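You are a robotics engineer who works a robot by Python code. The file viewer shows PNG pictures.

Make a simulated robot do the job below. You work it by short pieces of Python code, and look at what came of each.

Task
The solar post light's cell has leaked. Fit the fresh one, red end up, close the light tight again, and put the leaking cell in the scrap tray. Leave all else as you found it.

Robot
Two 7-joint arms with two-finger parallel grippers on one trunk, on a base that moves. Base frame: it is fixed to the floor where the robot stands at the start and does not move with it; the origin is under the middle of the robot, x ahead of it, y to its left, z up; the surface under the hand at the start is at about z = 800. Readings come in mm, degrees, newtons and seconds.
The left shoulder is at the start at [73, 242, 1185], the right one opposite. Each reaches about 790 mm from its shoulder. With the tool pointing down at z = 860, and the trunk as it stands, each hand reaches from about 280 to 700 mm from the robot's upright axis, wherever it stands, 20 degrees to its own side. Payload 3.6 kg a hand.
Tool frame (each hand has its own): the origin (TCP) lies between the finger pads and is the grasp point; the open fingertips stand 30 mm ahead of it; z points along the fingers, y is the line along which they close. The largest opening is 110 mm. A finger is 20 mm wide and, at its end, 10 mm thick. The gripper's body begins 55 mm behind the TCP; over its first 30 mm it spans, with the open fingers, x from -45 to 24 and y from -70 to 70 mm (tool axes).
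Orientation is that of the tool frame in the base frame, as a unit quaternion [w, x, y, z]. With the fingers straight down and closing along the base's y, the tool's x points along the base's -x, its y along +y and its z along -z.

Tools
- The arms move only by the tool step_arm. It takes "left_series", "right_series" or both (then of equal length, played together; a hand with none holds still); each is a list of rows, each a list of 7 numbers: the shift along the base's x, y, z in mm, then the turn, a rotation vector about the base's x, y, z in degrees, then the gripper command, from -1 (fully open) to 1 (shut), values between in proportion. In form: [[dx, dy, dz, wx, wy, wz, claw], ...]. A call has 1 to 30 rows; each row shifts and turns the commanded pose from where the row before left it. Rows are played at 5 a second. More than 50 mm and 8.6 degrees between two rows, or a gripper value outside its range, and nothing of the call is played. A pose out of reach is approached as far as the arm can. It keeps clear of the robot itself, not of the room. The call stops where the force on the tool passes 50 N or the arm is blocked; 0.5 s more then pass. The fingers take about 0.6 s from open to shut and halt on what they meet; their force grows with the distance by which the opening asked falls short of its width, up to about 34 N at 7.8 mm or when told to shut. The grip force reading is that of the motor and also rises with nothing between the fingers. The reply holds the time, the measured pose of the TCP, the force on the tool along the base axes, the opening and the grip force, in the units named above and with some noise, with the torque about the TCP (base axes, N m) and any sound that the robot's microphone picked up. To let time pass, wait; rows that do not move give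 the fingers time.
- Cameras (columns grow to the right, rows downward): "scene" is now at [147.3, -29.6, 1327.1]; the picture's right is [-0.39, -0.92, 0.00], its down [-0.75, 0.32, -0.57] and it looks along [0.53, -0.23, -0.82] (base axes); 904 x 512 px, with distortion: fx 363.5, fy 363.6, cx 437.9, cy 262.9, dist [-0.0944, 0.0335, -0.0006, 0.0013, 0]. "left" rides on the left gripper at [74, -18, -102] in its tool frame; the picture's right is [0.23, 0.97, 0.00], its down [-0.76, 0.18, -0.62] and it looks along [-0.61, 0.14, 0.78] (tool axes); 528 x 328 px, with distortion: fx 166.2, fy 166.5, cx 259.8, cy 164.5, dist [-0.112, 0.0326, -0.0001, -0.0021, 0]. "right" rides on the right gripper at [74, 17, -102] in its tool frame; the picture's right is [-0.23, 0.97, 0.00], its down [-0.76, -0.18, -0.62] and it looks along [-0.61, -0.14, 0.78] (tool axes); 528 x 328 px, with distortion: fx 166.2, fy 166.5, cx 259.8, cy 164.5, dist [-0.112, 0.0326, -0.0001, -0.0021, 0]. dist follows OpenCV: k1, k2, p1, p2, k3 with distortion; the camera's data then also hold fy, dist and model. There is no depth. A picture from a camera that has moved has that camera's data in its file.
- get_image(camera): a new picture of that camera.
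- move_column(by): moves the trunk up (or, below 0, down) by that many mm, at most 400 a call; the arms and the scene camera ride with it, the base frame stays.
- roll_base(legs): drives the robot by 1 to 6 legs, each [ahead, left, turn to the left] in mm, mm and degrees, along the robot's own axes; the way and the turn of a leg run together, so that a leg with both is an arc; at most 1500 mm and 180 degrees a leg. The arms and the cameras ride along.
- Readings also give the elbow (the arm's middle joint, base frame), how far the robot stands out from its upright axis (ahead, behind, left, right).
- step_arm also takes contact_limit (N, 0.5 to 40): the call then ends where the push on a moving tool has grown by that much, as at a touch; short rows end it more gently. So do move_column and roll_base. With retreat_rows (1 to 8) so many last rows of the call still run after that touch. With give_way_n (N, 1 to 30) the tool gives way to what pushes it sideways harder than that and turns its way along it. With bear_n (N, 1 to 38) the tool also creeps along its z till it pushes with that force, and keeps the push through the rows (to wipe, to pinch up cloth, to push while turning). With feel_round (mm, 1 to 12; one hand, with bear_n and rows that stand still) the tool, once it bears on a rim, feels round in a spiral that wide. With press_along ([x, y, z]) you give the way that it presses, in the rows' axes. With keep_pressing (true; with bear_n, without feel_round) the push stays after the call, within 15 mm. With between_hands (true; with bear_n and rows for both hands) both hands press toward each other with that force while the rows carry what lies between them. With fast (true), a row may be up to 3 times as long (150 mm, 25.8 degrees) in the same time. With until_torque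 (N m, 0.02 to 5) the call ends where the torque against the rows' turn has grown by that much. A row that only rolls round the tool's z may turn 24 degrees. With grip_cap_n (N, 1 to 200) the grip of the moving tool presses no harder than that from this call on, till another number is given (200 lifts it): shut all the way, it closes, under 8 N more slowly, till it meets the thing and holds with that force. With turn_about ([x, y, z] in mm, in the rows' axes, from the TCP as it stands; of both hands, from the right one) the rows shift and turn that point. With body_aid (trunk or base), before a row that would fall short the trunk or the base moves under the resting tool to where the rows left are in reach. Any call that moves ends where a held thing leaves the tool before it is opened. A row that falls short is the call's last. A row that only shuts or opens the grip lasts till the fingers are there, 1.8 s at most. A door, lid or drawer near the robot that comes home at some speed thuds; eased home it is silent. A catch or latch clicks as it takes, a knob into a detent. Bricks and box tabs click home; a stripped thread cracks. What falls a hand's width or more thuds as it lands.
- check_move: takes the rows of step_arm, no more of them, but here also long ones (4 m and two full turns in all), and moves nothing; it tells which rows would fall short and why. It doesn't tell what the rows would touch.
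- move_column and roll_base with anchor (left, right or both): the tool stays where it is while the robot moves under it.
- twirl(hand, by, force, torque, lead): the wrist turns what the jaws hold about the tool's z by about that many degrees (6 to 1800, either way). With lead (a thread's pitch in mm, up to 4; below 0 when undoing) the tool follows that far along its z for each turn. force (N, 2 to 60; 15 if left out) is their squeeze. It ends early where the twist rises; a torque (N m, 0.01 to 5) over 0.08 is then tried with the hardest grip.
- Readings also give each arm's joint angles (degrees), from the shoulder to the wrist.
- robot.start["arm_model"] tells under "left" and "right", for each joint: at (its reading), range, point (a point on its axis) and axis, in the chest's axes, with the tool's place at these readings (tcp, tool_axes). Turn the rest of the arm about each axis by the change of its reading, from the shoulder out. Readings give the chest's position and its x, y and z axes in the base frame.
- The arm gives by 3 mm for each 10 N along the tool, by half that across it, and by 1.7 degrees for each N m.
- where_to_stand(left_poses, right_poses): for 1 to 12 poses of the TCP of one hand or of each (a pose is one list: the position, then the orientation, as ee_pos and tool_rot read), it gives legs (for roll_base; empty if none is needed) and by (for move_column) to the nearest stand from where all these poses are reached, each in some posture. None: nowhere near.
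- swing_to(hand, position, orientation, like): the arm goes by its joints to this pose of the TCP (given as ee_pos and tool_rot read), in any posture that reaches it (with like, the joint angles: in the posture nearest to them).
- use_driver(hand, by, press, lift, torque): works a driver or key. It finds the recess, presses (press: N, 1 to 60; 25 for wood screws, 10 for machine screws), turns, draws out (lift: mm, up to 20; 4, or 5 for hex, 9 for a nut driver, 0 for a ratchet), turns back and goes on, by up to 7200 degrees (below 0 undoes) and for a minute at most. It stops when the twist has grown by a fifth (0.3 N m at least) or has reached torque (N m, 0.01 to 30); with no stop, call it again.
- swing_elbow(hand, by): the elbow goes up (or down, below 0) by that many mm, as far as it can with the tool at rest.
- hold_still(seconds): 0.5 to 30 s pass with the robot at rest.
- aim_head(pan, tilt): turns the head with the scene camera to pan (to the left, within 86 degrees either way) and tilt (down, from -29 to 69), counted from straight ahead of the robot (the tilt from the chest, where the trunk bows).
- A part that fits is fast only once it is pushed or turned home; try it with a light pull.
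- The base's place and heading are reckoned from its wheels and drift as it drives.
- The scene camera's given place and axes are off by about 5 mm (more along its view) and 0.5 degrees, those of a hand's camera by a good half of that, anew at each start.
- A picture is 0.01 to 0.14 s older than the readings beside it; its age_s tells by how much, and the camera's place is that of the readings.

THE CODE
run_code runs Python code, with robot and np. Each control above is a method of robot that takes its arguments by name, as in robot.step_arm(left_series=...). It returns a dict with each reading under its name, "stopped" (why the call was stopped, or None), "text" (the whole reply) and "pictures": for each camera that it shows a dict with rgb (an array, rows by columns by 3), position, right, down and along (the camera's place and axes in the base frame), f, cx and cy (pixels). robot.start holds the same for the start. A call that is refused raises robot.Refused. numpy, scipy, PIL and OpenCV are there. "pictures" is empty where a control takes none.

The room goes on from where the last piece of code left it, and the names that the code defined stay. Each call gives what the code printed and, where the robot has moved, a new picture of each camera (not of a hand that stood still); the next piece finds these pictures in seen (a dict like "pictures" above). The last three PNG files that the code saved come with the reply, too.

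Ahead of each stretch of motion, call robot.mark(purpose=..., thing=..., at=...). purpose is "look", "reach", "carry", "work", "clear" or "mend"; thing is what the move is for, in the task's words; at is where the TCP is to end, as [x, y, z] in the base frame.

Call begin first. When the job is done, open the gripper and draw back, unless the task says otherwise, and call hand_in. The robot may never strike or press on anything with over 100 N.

Request:
begin()

```text
The code runs in /workdir/runs/start0.
time_s: 0.0
left_ee_pos: [340.6, 78.9, 1046.2]
left_tool_rot: [0.0, 0.001, 1.0, 0.0]
left_ft_force: [0.1, 0.4, 0.9]
left_wrist_torque: [0.03, -0.01, -0.02]
left_width: 110.0
left_grasp_force: 0.0
left_joint angles: [103.4, 28.8, -84.0, 127.9, -119.7, 115.2, -118.6]
left_elbow: [356.2, 368.0, 1209.6]
right_ee_pos: [344.1, -225.4, 1059.0]
right_tool_rot: [0.0, -0.001, 1.0, -0.001]
right_ft_force: [-0.4, 0.4, 0.4]
right_wrist_torque: [-0.02, -0.02, 0.0]
right_width: 109.9
right_grasp_force: 0.0
right_joint angles: [103.0, 59.6, -80.2, 136.0, -119.9, 121.0, -144.2]
right_elbow: [254.9, -493.1, 1207.8]
trunk travel left (down, up): [-301.0, 462.0]
robot x, y, heading: [-0.2, -1.3, -0.0]
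stands out: [427.0, 270.0, 427.0, 561.0]
chest position: [53.6, 1.5, 1186.9]
chest axes: [[0.9891, 0.0, -0.1471], [0.0, 1.0, 0.0001], [0.1471, -0.0001, 0.9891]]
head pan, tilt: [-23.3, 55.0]
at 0 s; pictures: scene, right, left
```

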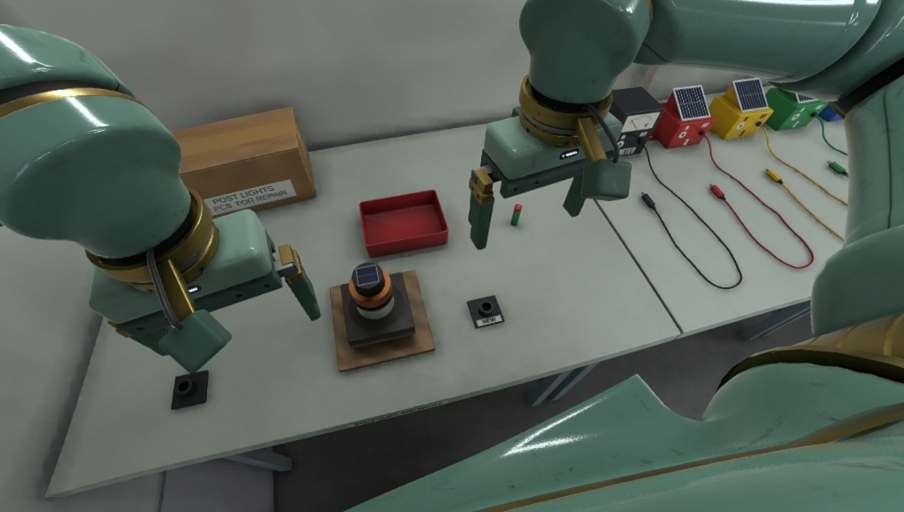

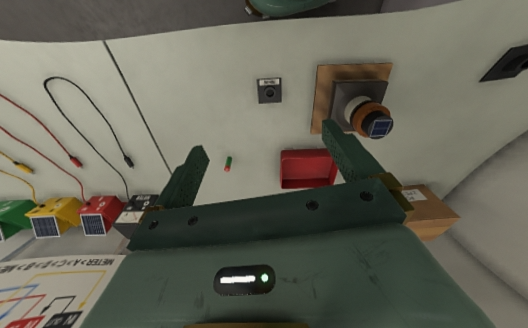

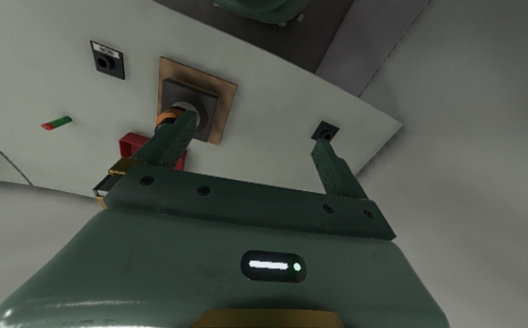

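```python
import cv2, numpy as np
from PIL import Image
print(robot.start.keys())
P=robot.start['pictures']
for k,v in P.items():
    print(k,{a:(b if a!='rgb' else b.shape) for a,b in v.items()})
def crop(pic,x0,y0,x1,y1,s,name):
    im=pic['rgb'][y0:y1,x0:x1]
    im=cv2.resize(im,None,fx=s,fy=s,interpolation=cv2.INTER_CUBIC)
    Image.fromarray(im).save(name)
crop(P['scene'],310,170,550,390,5,'a.png')
crop(P['right'],210,40,420,200,6,'b.png')
crop(P['left'],30,20,250,180,6,'c.png')
print(robot.start['arm_model'])
```

```text
dict_keys(['stopped', 'text', 'time_s', 'left_ee_pos', 'left_tool_rot', 'left_ft_force', 'left_wrist_torque', 'left_width', 'left_grasp_force', 'left_joint angles', 'left_elbow', 'right_ee_pos', 'right_tool_rot', 'right_ft_force', 'right_wrist_torque', 'right_width', 'right_grasp_force', 'right_joint angles', 'right_elbow', 'trunk travel left (down, up)', 'robot x, y, heading', 'stands out', 'chest position', 'chest axes', 'head pan, tilt', 'pictures', 'arm_model'])
scene {'position': array([ 147.3,  -29.6, 1327.1]), 'right': array([-3.949e-01, -9.187e-01,  1.000e-04]), 'down': array([-0.7526,  0.3234, -0.5736]), 'along': array([ 0.5269, -0.2266, -0.8192]), 'f': 363.5, 'cx': 437.9, 'cy': 262.9, 'fy': 363.6, 'dist': array([-0.0944,  0.0335, -0.0006,  0.0013,  0.    ]), 'model': 'radial', 'age_s': 0.026, 'rgb': (512, 904, 3)}
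right {'position': array([ 272.9, -207.4, 1162.4]), 'right': array([ 2.273e-01,  9.738e-01, -5.000e-04]), 'down': array([ 0.7618, -0.1775,  0.623 ]), 'along': array([ 0.6065, -0.142 , -0.7822]), 'f': 166.2, 'cx': 259.8, 'cy': 164.5, 'fy': 166.5, 'dist': array([-1.12e-01,  3.26e-02, -1.00e-04, -2.10e-03,  0.00e+00]), 'model': 'radial', 'age_s': 0.045, 'rgb': (328, 528, 3)}
left {'position': array([ 264.3,   63.2, 1149.6]), 'right': array([-0.2273,  0.9738,  0.0024]), 'down': array([0.7623, 0.1763, 0.6226]), 'along': array([ 0.6059,  0.1434, -0.7825]), 'f': 166.2, 'cx': 259.8, 'cy': 164.5, 'fy': 166.5, 'dist': array([-1.12e-01,  3.26e-02, -1.00e-04, -2.10e-03,  0.00e+00]), 'model': 'radial', 'age_s': 0.044, 'rgb': (328, 528, 3)}
{'left': {'at': [103.37, 28.79, -83.98, 127.88, -119.67, 115.22, -118.59], 'range': [[-66.0, 170.0], [-23.0, 147.0], [-147.0, 147.0], [2.0, 144.0], [-164.0, 164.0], [-164.0, 164.0], [-172.0, 172.0]], 'point': [[19.4, 173.8, 0.2], [19.4, 241.8, 0.2], [99.2, 286.9, 19.2], [298.3, 366.6, 69.8], [309.7, 271.5, 82.3], [275.4, 78.8, 90.8], [283.5, 78.9, 36.4]], 'axis': [[0.0, -1.0, 0.0001], [-0.2317, 0.0001, 0.9728], [-0.8526, -0.4815, -0.2031], [0.2796, -0.0921, -0.9557], [0.1751, 0.9836, -0.0435], [0.6779, 0.4147, 0.607], [-0.1475, -0.0005, 0.9891]], 'slides': [False, False, False, False, False, False, False], 'tcp': [303.4, 78.9, -97.1], 'tool_axes': [[-0.9891, -0.0007, -0.1475], [-0.0008, 1.0, 0.0003], [0.1475, 0.0005, -0.9891]]}, 'right': {'at': [103.02, 59.64, -80.16, 135.98, -119.89, 121.05, -144.16], 'range': [[-66.0, 170.0], [-23.0, 147.0], [-147.0, 147.0], [2.0, 144.0], [-164.0, 164.0], [-164.0, 164.0], [-172.0, 172.0]], 'point': [[19.4, -173.6, 0.2], [19.4, -241.6, 0.2], [65.5, -322.4, 10.9], [196.0, -496.3, 46.3], [240.5, -414.3, 71.5], [278.6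, -225.0, 104.2], [286.7, -225.0, 49.8]], 'axis': [[0.0, -1.0, 0.0001], [0.2257, -0.0001, -0.9742], [0.4923, -0.8629, 0.1141], [-0.366, -0.0863, 0.9266], [0.1947, 0.9666, 0.1669], [-0.4279, 0.702, -0.5693], [0.147, -0.0001, -0.9891]], 'slides': [False, False, False, False, False, False, False], 'tcp': [306.6, -225.0, -83.8], 'tool_axes': [[-0.9891, 0.0001, -0.147], [0.0001, 1.0, -0.0001], [0.147, -0.0001, -0.9891]]}}
at 0 s; pictures: a.png, b.png, c.png
```

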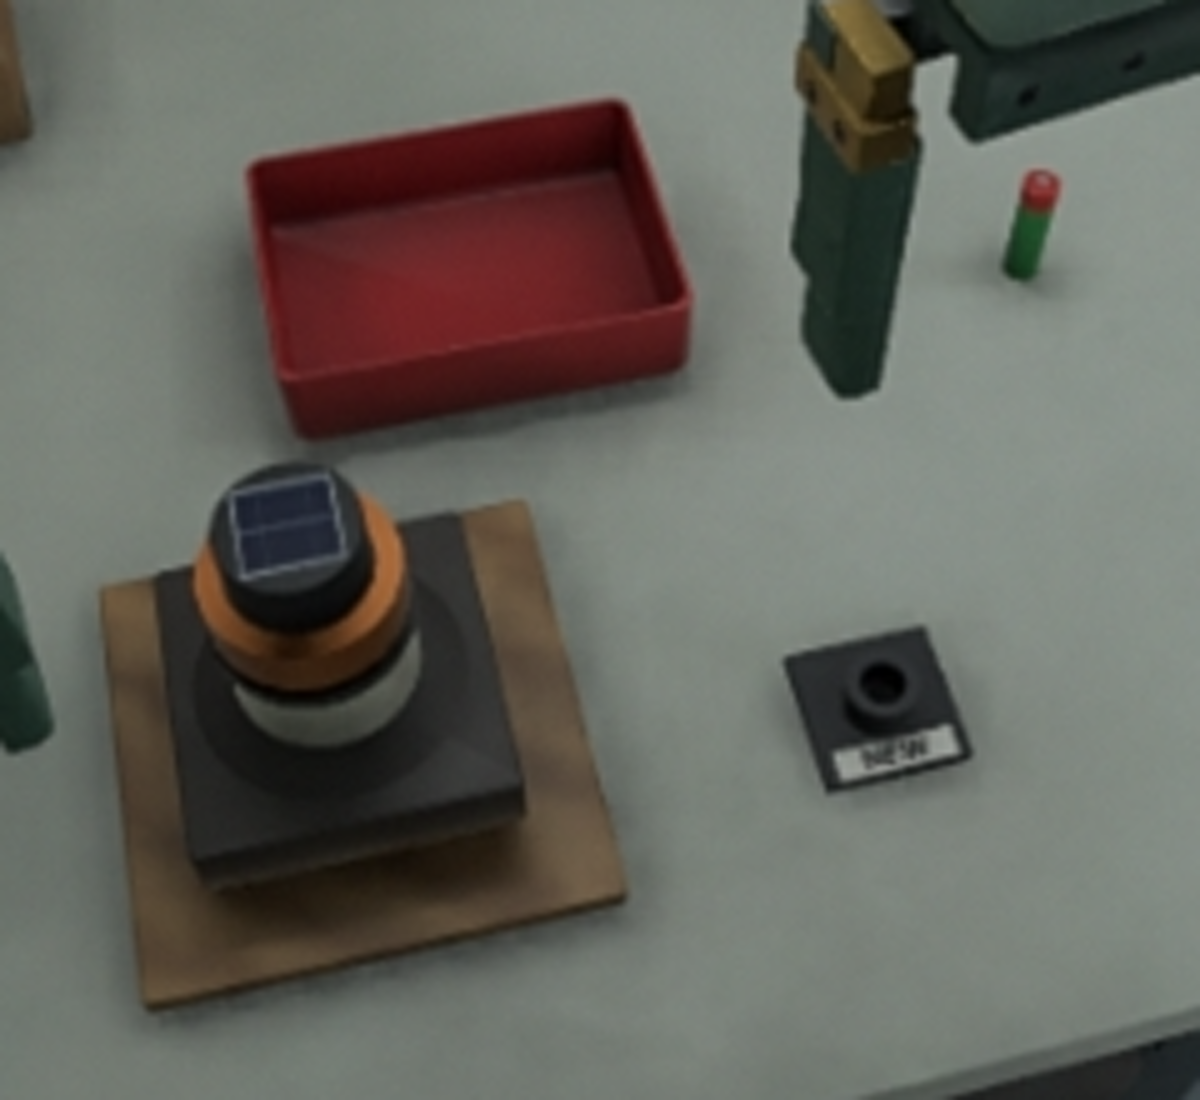

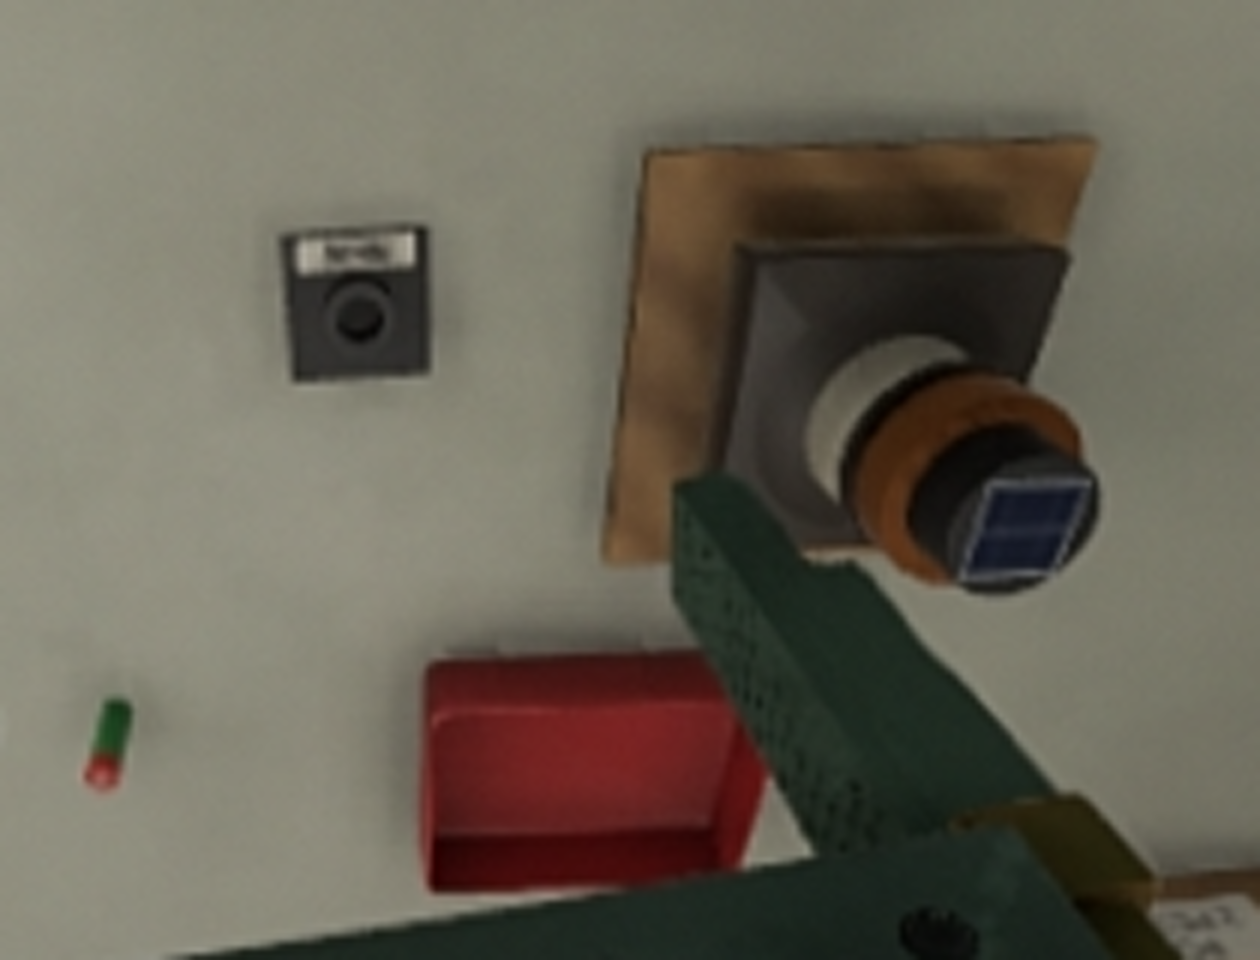

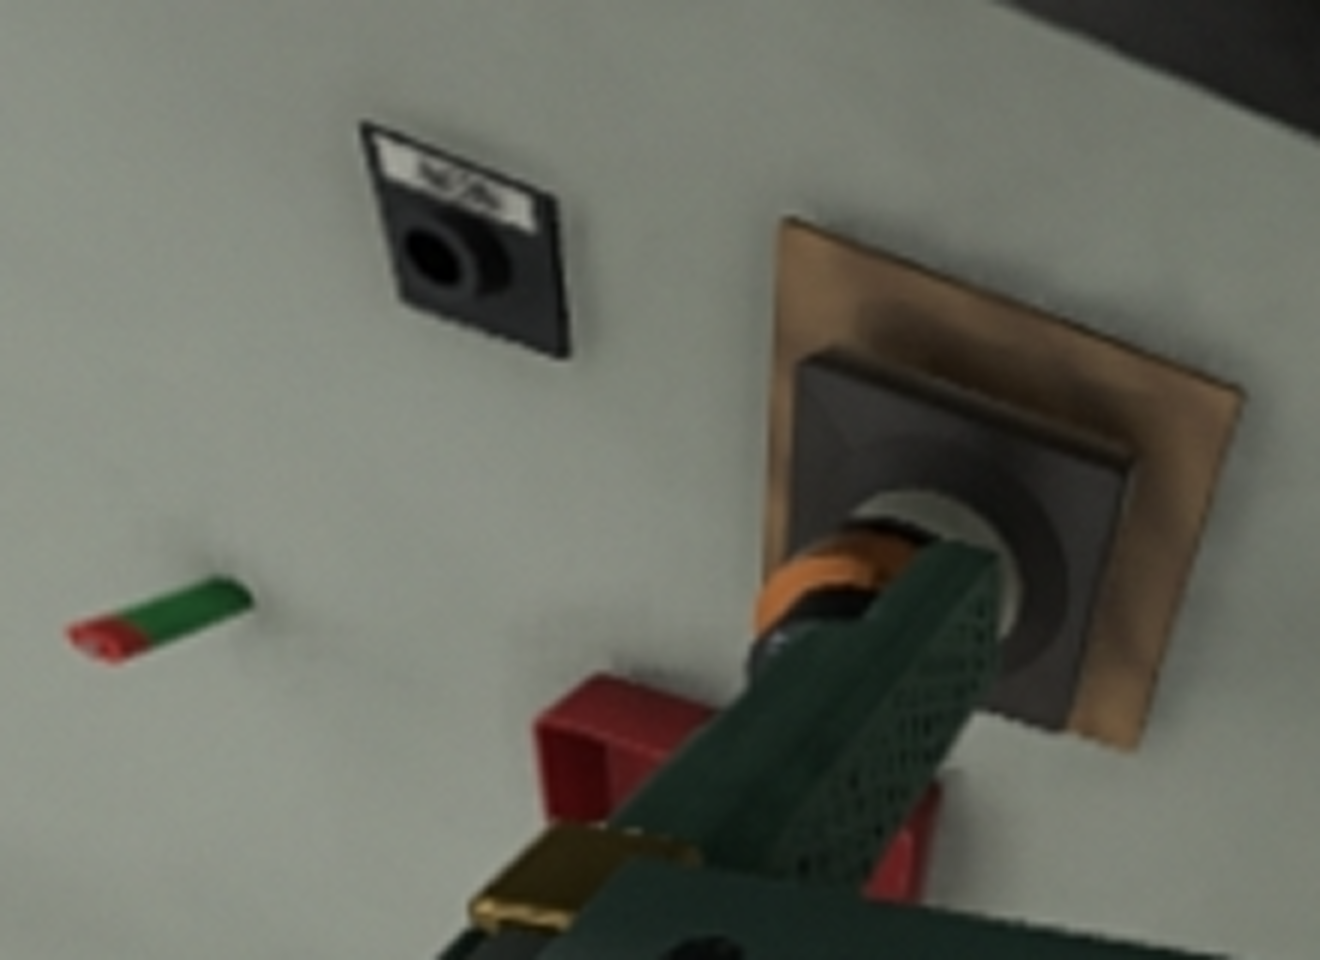

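```python
def K(p): return np.array([[p['f'],0,p['cx']],[0,p.get('fy',p['f']),p['cy']],[0,0,1.]])
def Rm(p):
    R=np.array([p['right'],p['down'],p['along']],float)
    u,s,vt=np.linalg.svd(R); return u@vt
def ray(p,u,v):
    x=cv2.undistortPointsIter(np.array([[[u,v]]],float),K(p),np.array(p['dist'],float),None,None,(3,100,1e-9))[0,0]
    d=Rm(p).T@np.array([x[0],x[1],1.]); return np.array(p['position'],float),d/np.linalg.norm(d)
def onz(p,u,v,z):
    o,d=ray(p,u,v); return o+d*(z-o[2])/d[2]
def proj(p,X):
    X=np.atleast_2d(np.array(X,float)); Xc=(X-p['position'])@Rm(p).T
    return cv2.projectPoints(Xc,np.zeros(3),np.zeros(3),K(p),np.array(p['dist'],float))[0][:,0]
def tri(obs):
    A=np.zeros((3,3));b=np.zeros(3)
    for p,u,v in obs:
        o,d=ray(p,u,v);M=np.eye(3)-np.outer(d,d);A+=M;b+=M@o
    X=np.linalg.solve(A,b)
    return X,[np.round(proj(p,X)[0]-[u,v],1) for p,u,v in obs]
def avg(cam,n=6):
    ims=[]
    for i in range(n):
        r=robot.get_image(camera=cam); p=r['pictures'][cam]; ims.append(p['rgb'].astype(float))
    q=dict(p); q['rgb']=np.clip(np.mean(ims,0),0,255).astype(np.uint8); return q
def crop(pic,x0,y0,x1,y1,s,name,gam=1.0,pts=None,grid=True):
    im=pic['rgb'][y0:y1,x0:x1].astype(float)/255
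    im=(np.clip(im,0,1)**gam*255).astype(np.uint8)
    im=cv2.resize(im,None,fx=s,fy=s,interpolation=cv2.INTER_CUBIC).copy()
    if grid:
        st=10 if (x1-x0)<200 else 20
        for x in range((x0+st-1)//st*st,x1,st):
            X=int((x-x0+.5)*s); cv2.line(im,(X,0),(X,8),(255,255,0),1); cv2.putText(im,str(x),(X-12,20),0,.4,(255,255,0),1)
        for y in range((y0+st-1)//st*st,y1,st):
            Y=int((y-y0+.5)*s); cv2.line(im,(0,Y),(8,Y),(255,255,0),1); cv2.putText(im,str(y),(10,Y+4),0,.4,(255,255,0),1)
    if pts is not None:
        for u,v in pts:
            cv2.circle(im,(int(round((u-x0+.5)*s-.5)),int(round((v-y0+.5)*s-.5))),1,(0,255,255),-1)
    Image.fromarray(im).save(name)
S0=avg('scene');R0=avg('right');L0=avg('left')
crop(S0,325,250,445,380,9,'a.png',0.7)
crop(R0,305,55,405,150,11,'b.png',0.7)
crop(S0,150,340,240,430,9,'c.png',0.7)
```

```text
at 0 s; pictures: a.png, b.png, c.png
```

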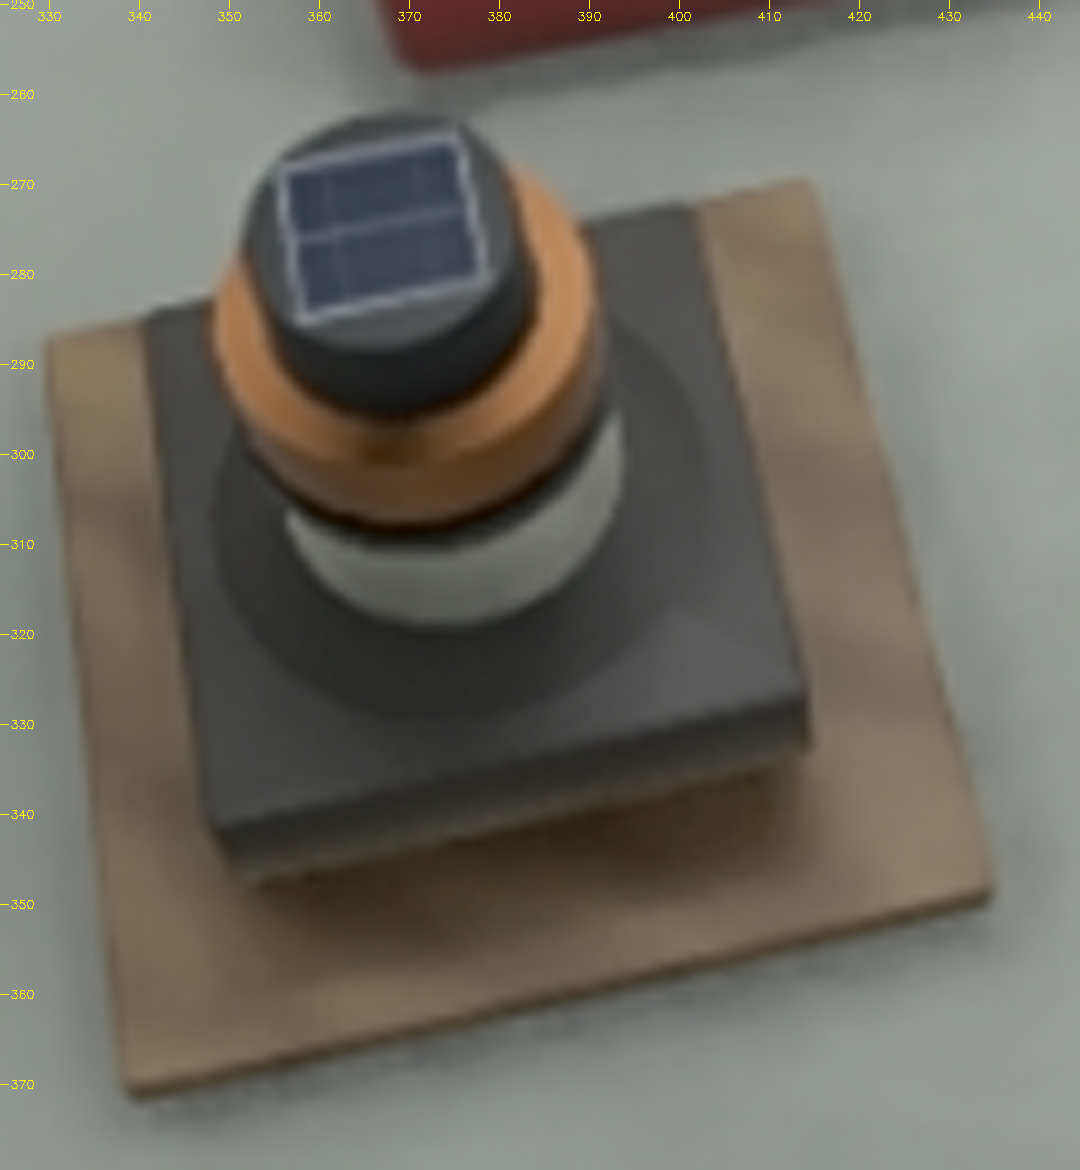

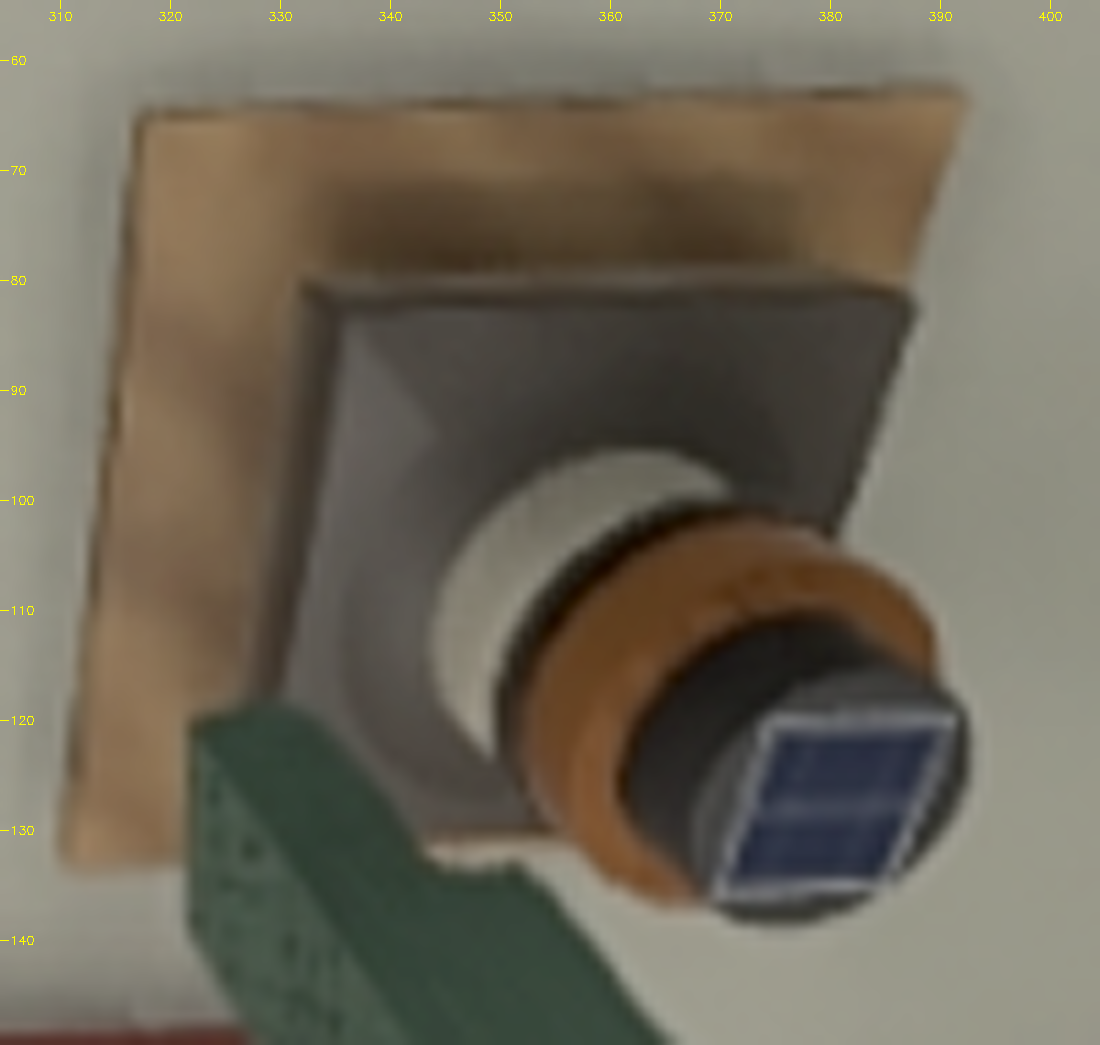

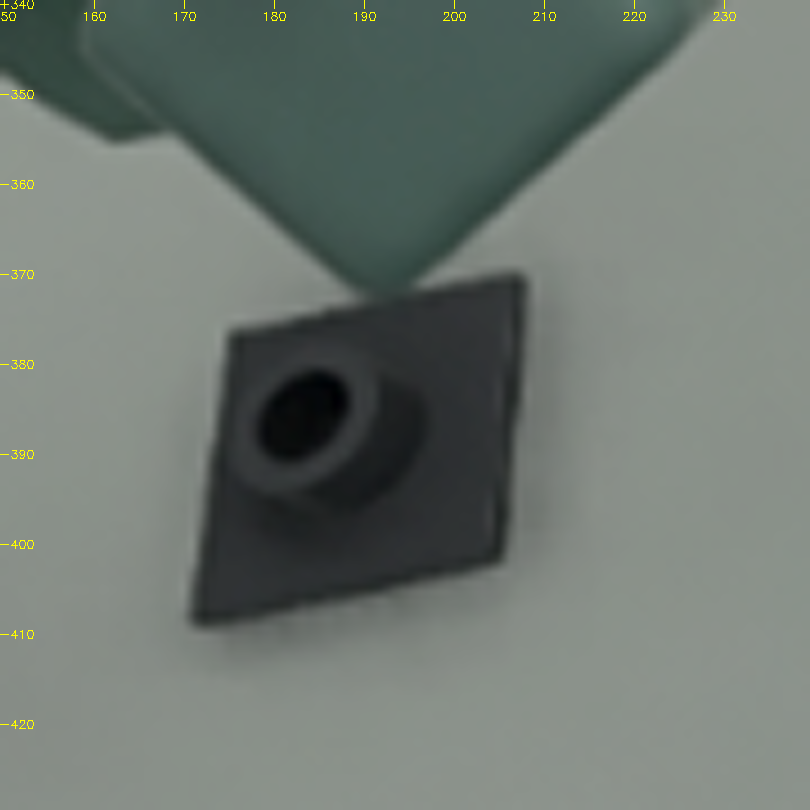

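```python
def c2(x0,y0,s): return lambda X,Y:(x0+(X+.5)/s-.5,y0+(Y+.5)/s-.5)
s=c2(325,250,9); r=c2(305,55,11)
pairs={'pan_near_left':((303,322),(956,714)),'pan_near_right':((489,279),(768,722)),'pan_far_right':((456,135),(713,896)),'pan_far_left':((280,169),(883,886)),
'board_nl':((127,1094),(968,90)),'board_nr':((995,888),(141,114)),'board_fr':((811,179),(62,865)),
'base_nl':((213,826),(916,298)),'base_nr':((808,688),(343,306))}
for k,(a,b) in pairs.items():
    X,e=tri([(S0,*s(*a)),(R0,*r(*b))]); print(k,X.round(1),e)
crop(S0,495,190,540,235,20,'a.png',0.8)
crop(R0,205,140,250,185,20,'b.png',0.8)
crop(L0,35,100,80,145,20,'c.png',0.8)
```

```text
pan_near_left [409.3 -31.4 933.8] [array([-0.2, -0.6]), array([-0.1, -0.5])]
pan_near_right [406.2 -58.1 932.5] [array([-0.1, -0.3]), array([-0.1, -0.3])]
pan_far_right [433.2 -61.4 931.9] [array([-0.3, -0.7]), array([-0.1, -0.6])]
pan_far_left [436.3 -35.6 933.3] [array([-0.2, -0.6]), array([-0.1, -0.5])]
board_nl [358.6  35.7 813.4] [array([0.1, 0.1]), array([0. , 0.1])]
board_nr [ 337.5 -108.   807.7] [array([0.7, 0.7]), array([0.4, 0.7])]
board_fr [ 484.  -131.3  806.5] [array([0.3, 0.6]), array([0.1, 0.5])]
base_nl [379.5   7.3 851.8] [array([-0., -0.]), array([-0., -0.])]
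base_nr [365.5 -87.5 848.1] [array([0.6, 0.8]), array([0.3, 0.8])]
at 0 s; pictures: a.png, b.png, c.png
```

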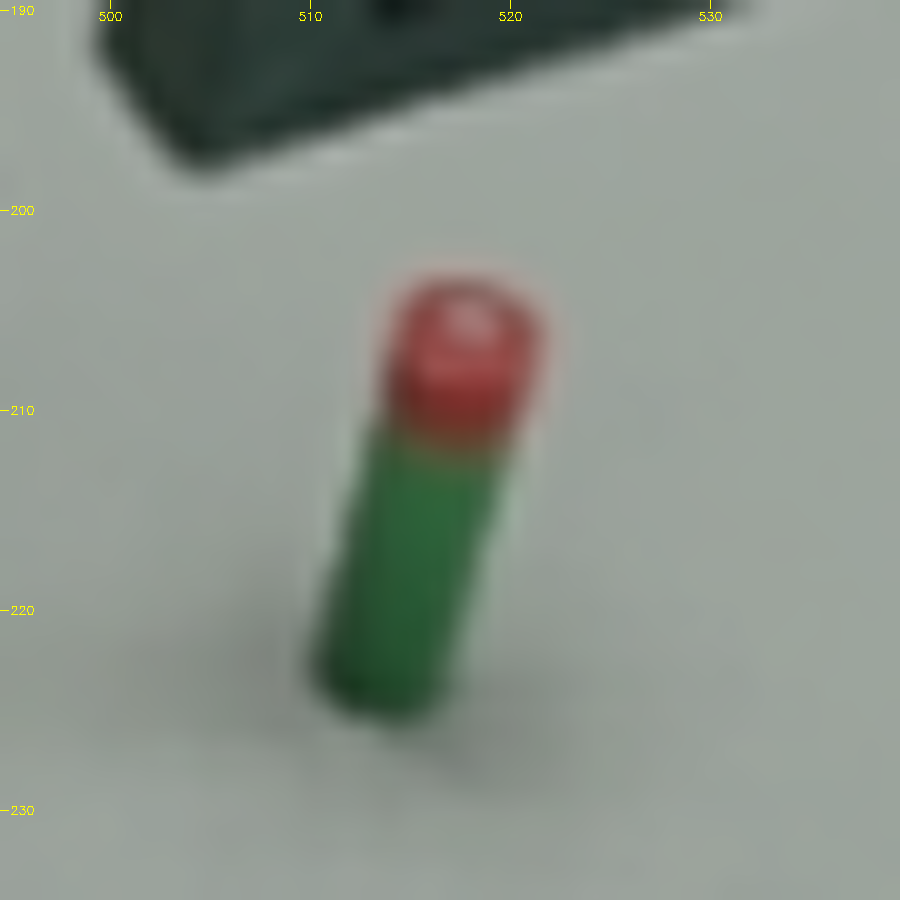

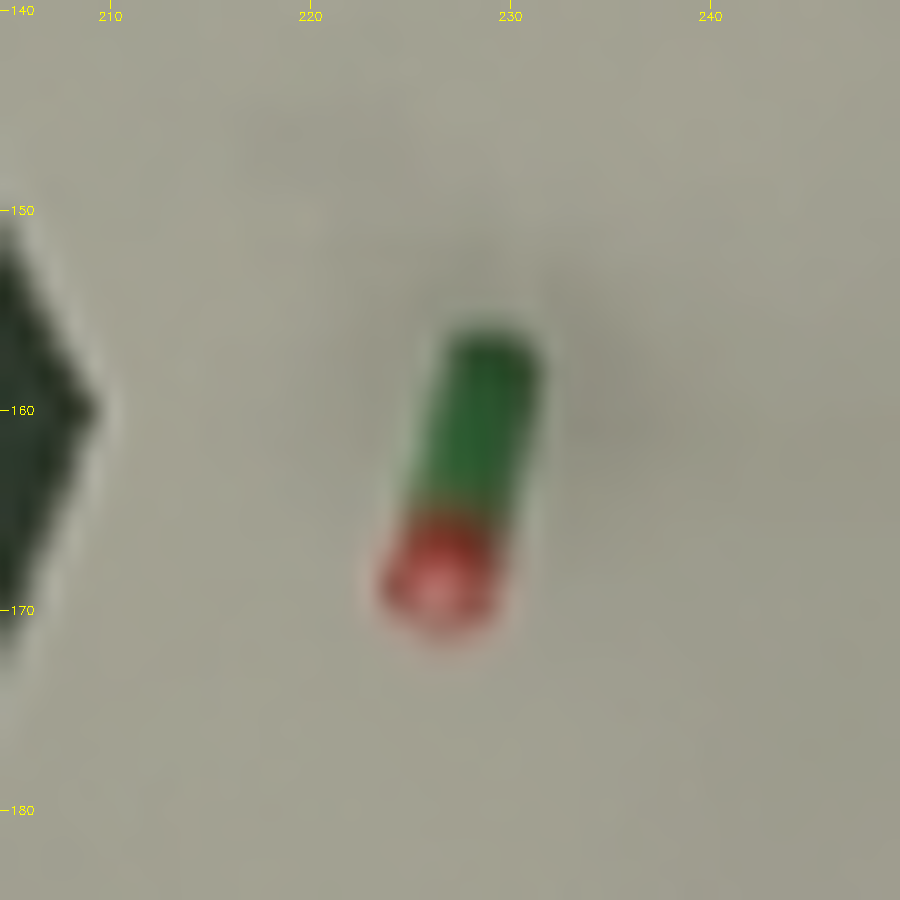

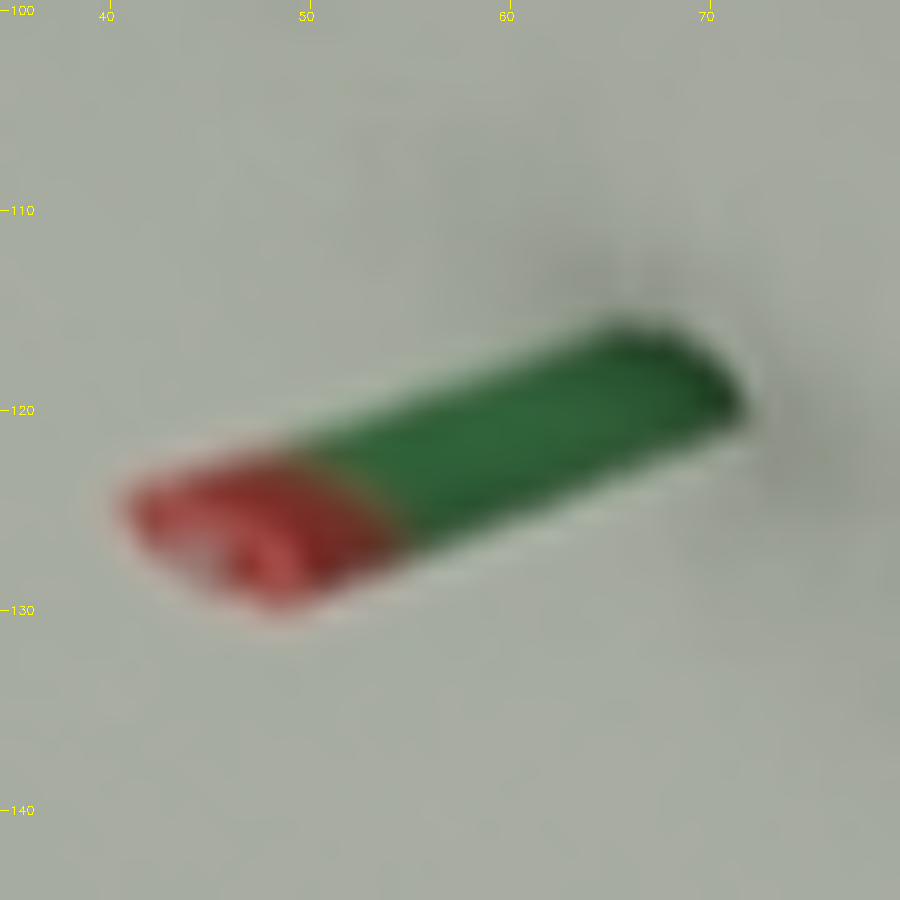

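```python
print('cell top',tri([(S0,517.9,205.6),(R0,226.3,168.9),(L0,44.6,127.2)]))
print('cell bot',tri([(S0,513.4,223.0),(R0,229.1,157.9),(L0,67.8,118.9)]))
print('cell top RL',tri([(R0,226.3,168.9),(L0,44.6,127.2)]))
s5=c2(310,170,5); r6=c2(210,40,6); l6=c2(30,20,6)
for k,(a,b,c) in {'new_nl':((828,792),(428,226),(553,196)),'new_nr':((972,757),(280,236),(361,121)),'new_fl':((784,659),(431,373),(571,358)),'new_hole':((884,682),(359,317),(432,256)),
  'board_nl':((145,1002),(1097,139),(1246,393)),'board_nr':((627,893),(645,152),(785,218)),'tray_nr':((690,295),(433,717),(536,722))}.items():
    print(k,tri([(S0,*s5(*a)),(R0,*r6(*b)),(L0,*l6(*c))]))
for a in [(690,295),(283,378),(249,165),(622,98)]: print(onz(S0,*s5(*a),835))
print('holder2',onz(S0,183,386,818))
def circ(c,r,z,n=48): return np.array([[c[0]+r*np.cos(t),c[1]+r*np.sin(t),z] for t in np.linspace(0,2*np.pi,n,endpoint=False)])
C=[421.3,-46.6]
pts=np.vstack([circ(C,20,932),circ(C,20,913),circ(C,28,910),circ(C,28,894),circ(C,26,860)])
crop(S0,335,250,415,330,13,'a.png',0.7,proj(S0,pts))
crop(R0,335,85,400,150,16,'b.png',0.7,proj(R0,pts))
```

```text
cell top (array([ 506.21732728, -344.41237946,  852.3021852 ]), [array([2.1, 1.9]), array([ 0.6, -0.7]), array([0.3, 2.9])])
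cell bot (array([ 507.00534425, -344.72609344,  804.84599483]), [array([2. , 1.5]), array([ 0.5, -0.9]), array([0.3, 2.7])])
cell top RL (array([ 505.15925686, -346.66645952,  850.15738059]), [array([-0.3, -1.5]), array([-0.2,  1.7])])
new_nl (array([ 341.02602663, -179.3759024 ,  805.30517034]), [array([1.9, 2.4]), array([ 0.6, -2. ]), array([0.2, 4.8])])
new_nr (array([ 333.45541329, -227.1313992 ,  806.32525436]), [array([2.4, 2. ]), array([ 0.8, -1.9]), array([1.2, 5.2])])
new_fl (array([ 389.55077177, -186.90339502,  804.49996296]), [array([1.4, 2.3]), array([ 0.2, -1.9]), array([-0.2,  4.3])])
new_hole (array([ 360.87894917, -207.41323109,  822.95999929]), [array([2.1, 2.3]), array([ 0.6, -1.7]), array([0.4, 4.6])])
board_nl (array([355.14652881,  36.68583778, 812.32710763]), [array([0.3, 3.9]), array([ 0.7, -2.1]), array([-1.9,  4.4])])
board_nr (array([ 333.05551949, -107.82303701,  808.3379504 ]), [array([1.9, 3.3]), array([ 0.8, -1.8]), array([-0.5,  4.9])])
tray_nr (array([ 516.30981773, -209.65920241,  839.04733384]), [array([1.5, 2.2]), array([ 0.1, -1. ]), array([-0.1,  3.1])])
[ 525.16115039 -210.77134984  835.        ]
[546.59241401 -67.13327317 835.        ]
[649.71556236 -84.47024001 835.        ]
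[ 626.64273219 -227.45124913  835.        ]
holder2 [420.85304759 253.00481317 818.        ]
at 0 s; pictures: a.png, b.png
```

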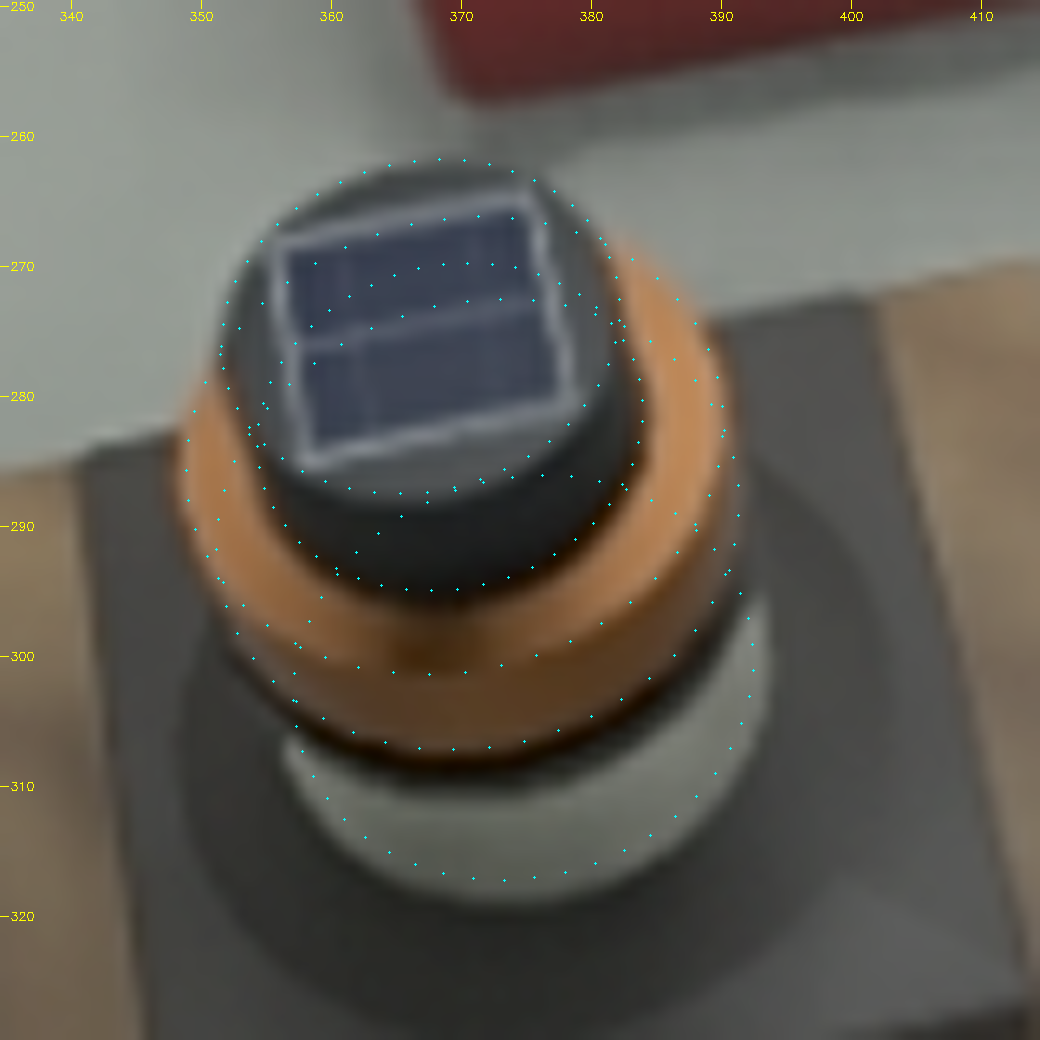

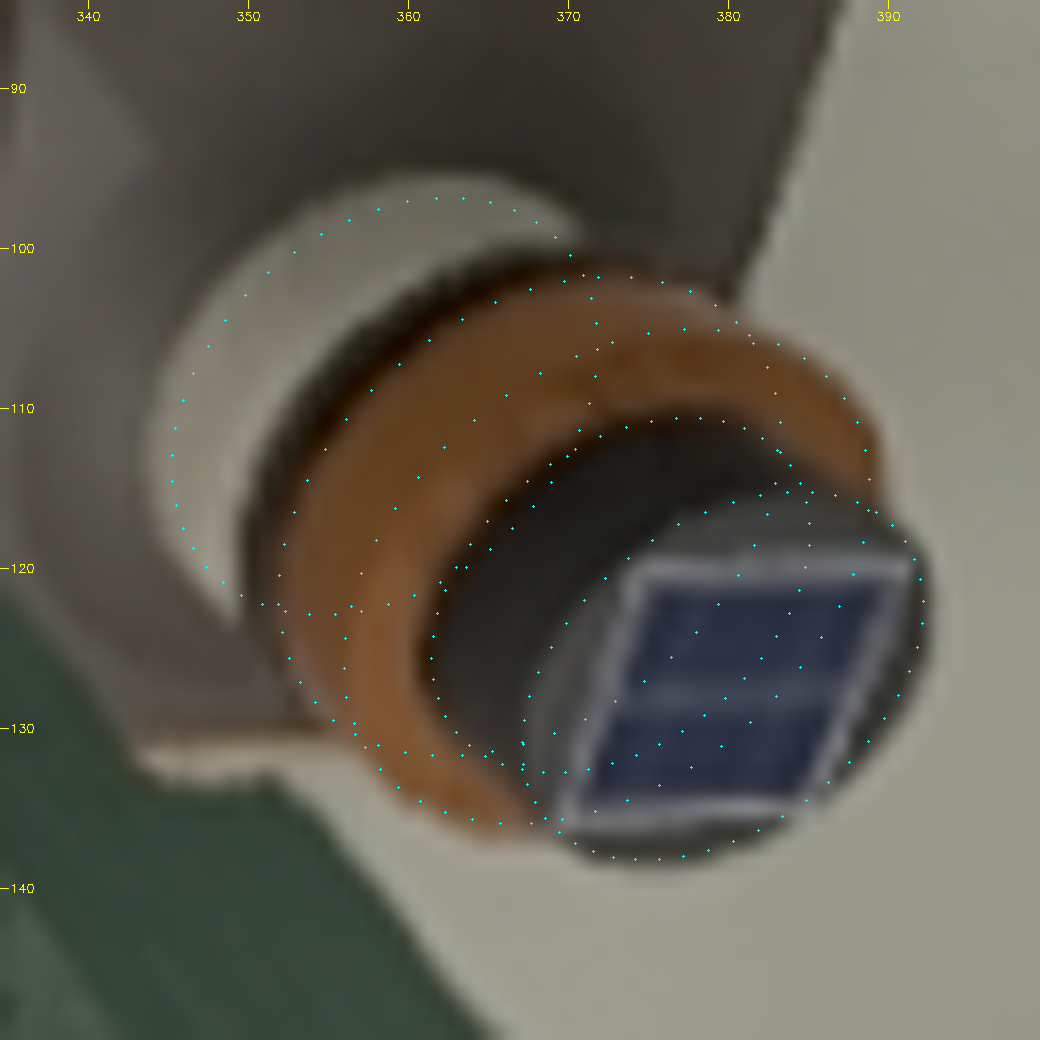

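```python
from scipy.spatial.transform import Rotation as Rot
np.set_printoptions(suppress=True,precision=2,linewidth=160)
for i in range(3):
    r=robot.get_image(camera='left'); p=r['pictures']['left']; print(p['position'],p['along']*1000,r.get('left_ee_pos'),r.get('left_tool_rot'))
print(r['text'])
print(robot.check_move(left_series=[[80,-125,-50,0,0,0,0],[0,0,-70,0,0,0,0]]+[[0,0,0,0,0,45,0]]*7)['text'])
print(robot.check_move(left_series=[[80,-125,-50,0,0,0,0],[0,0,-70,0,0,0,0]]+[[0,0,0,0,0,-15,0]]*7)['text'])
crop(L0,0,0,528,328,2,'a.png',0.7)
crop(R0,0,0,528,328,2,'b.png',0.7)
crop(S0,160,90,340,230,6,'c.png',0.7)
```

```text
[ 264.3   63.2 1149.6] [ 605.9  143.4 -782.5] None None
[ 264.3   63.2 1149.6] [ 605.9  143.4 -782.5] None None
[ 264.3   63.2 1149.6] [ 605.9  143.4 -782.5] None None
taken
every row is in reach
left hand would fall short: row 7, 8, 9 (row 7: joint 7 at its end (1 is at the shoulder); short by 2.0 mm and 16.0 degrees; another posture of the arm reaches the last pose; with body_aid the robot looks for a place from which the rows are in reach)
at 0 s; pictures: scene, a.png, b.png, c.png
```

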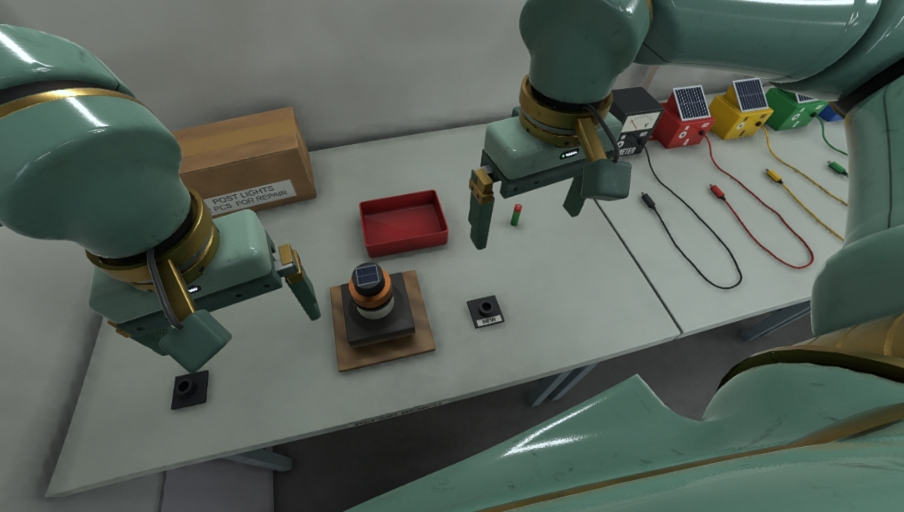

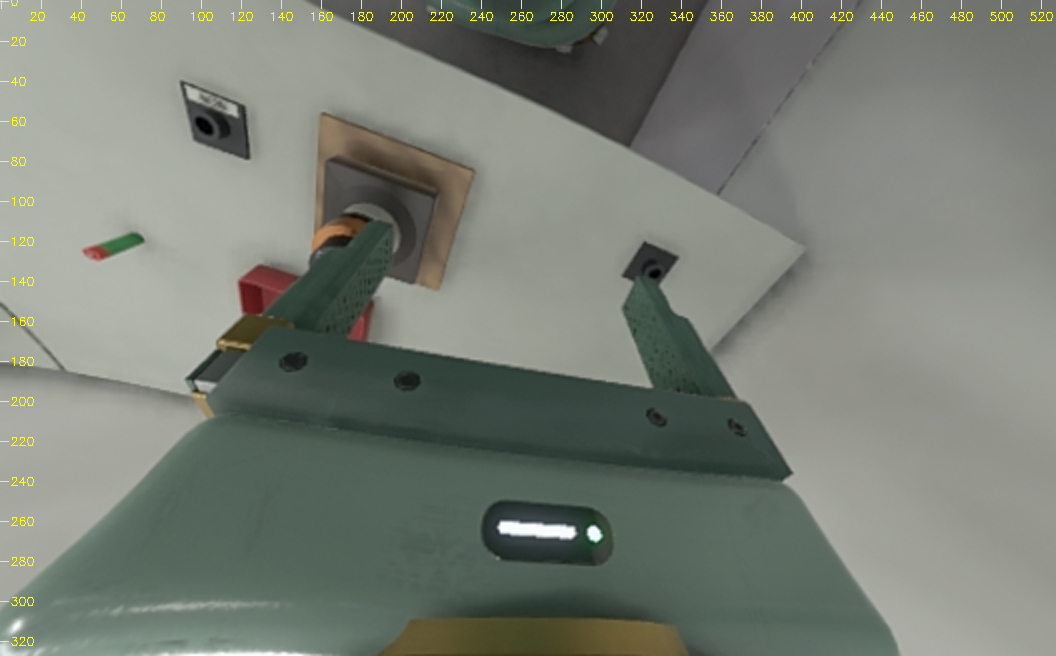

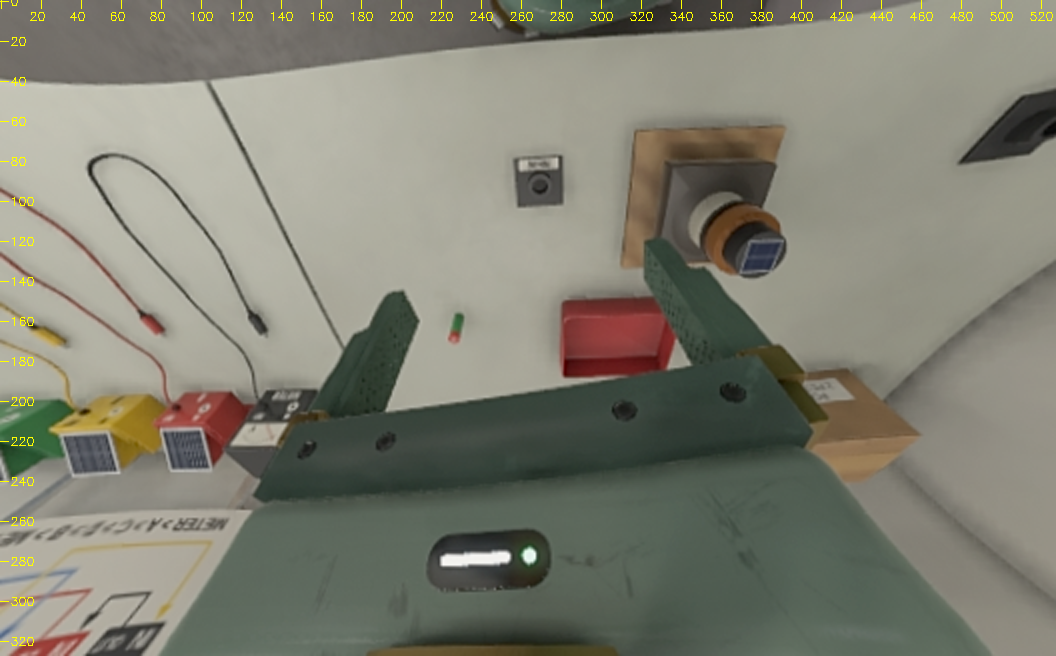

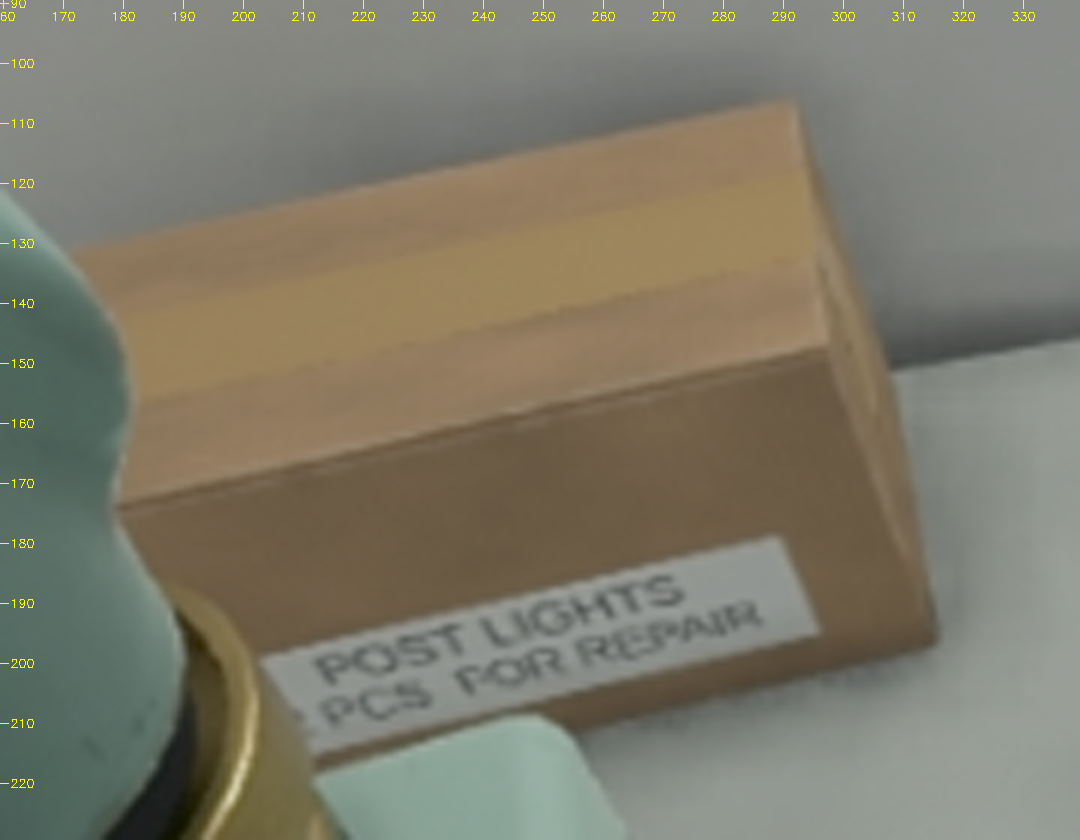

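```python
crop(L0,120,95,230,205,10,'a.png',0.6)
crop(L0,295,115,405,245,9,'b.png',0.6)
crop(R0,300,105,410,230,9,'c.png',0.6)
```

```text
at 0 s; pictures: a.png, b.png, c.png
```

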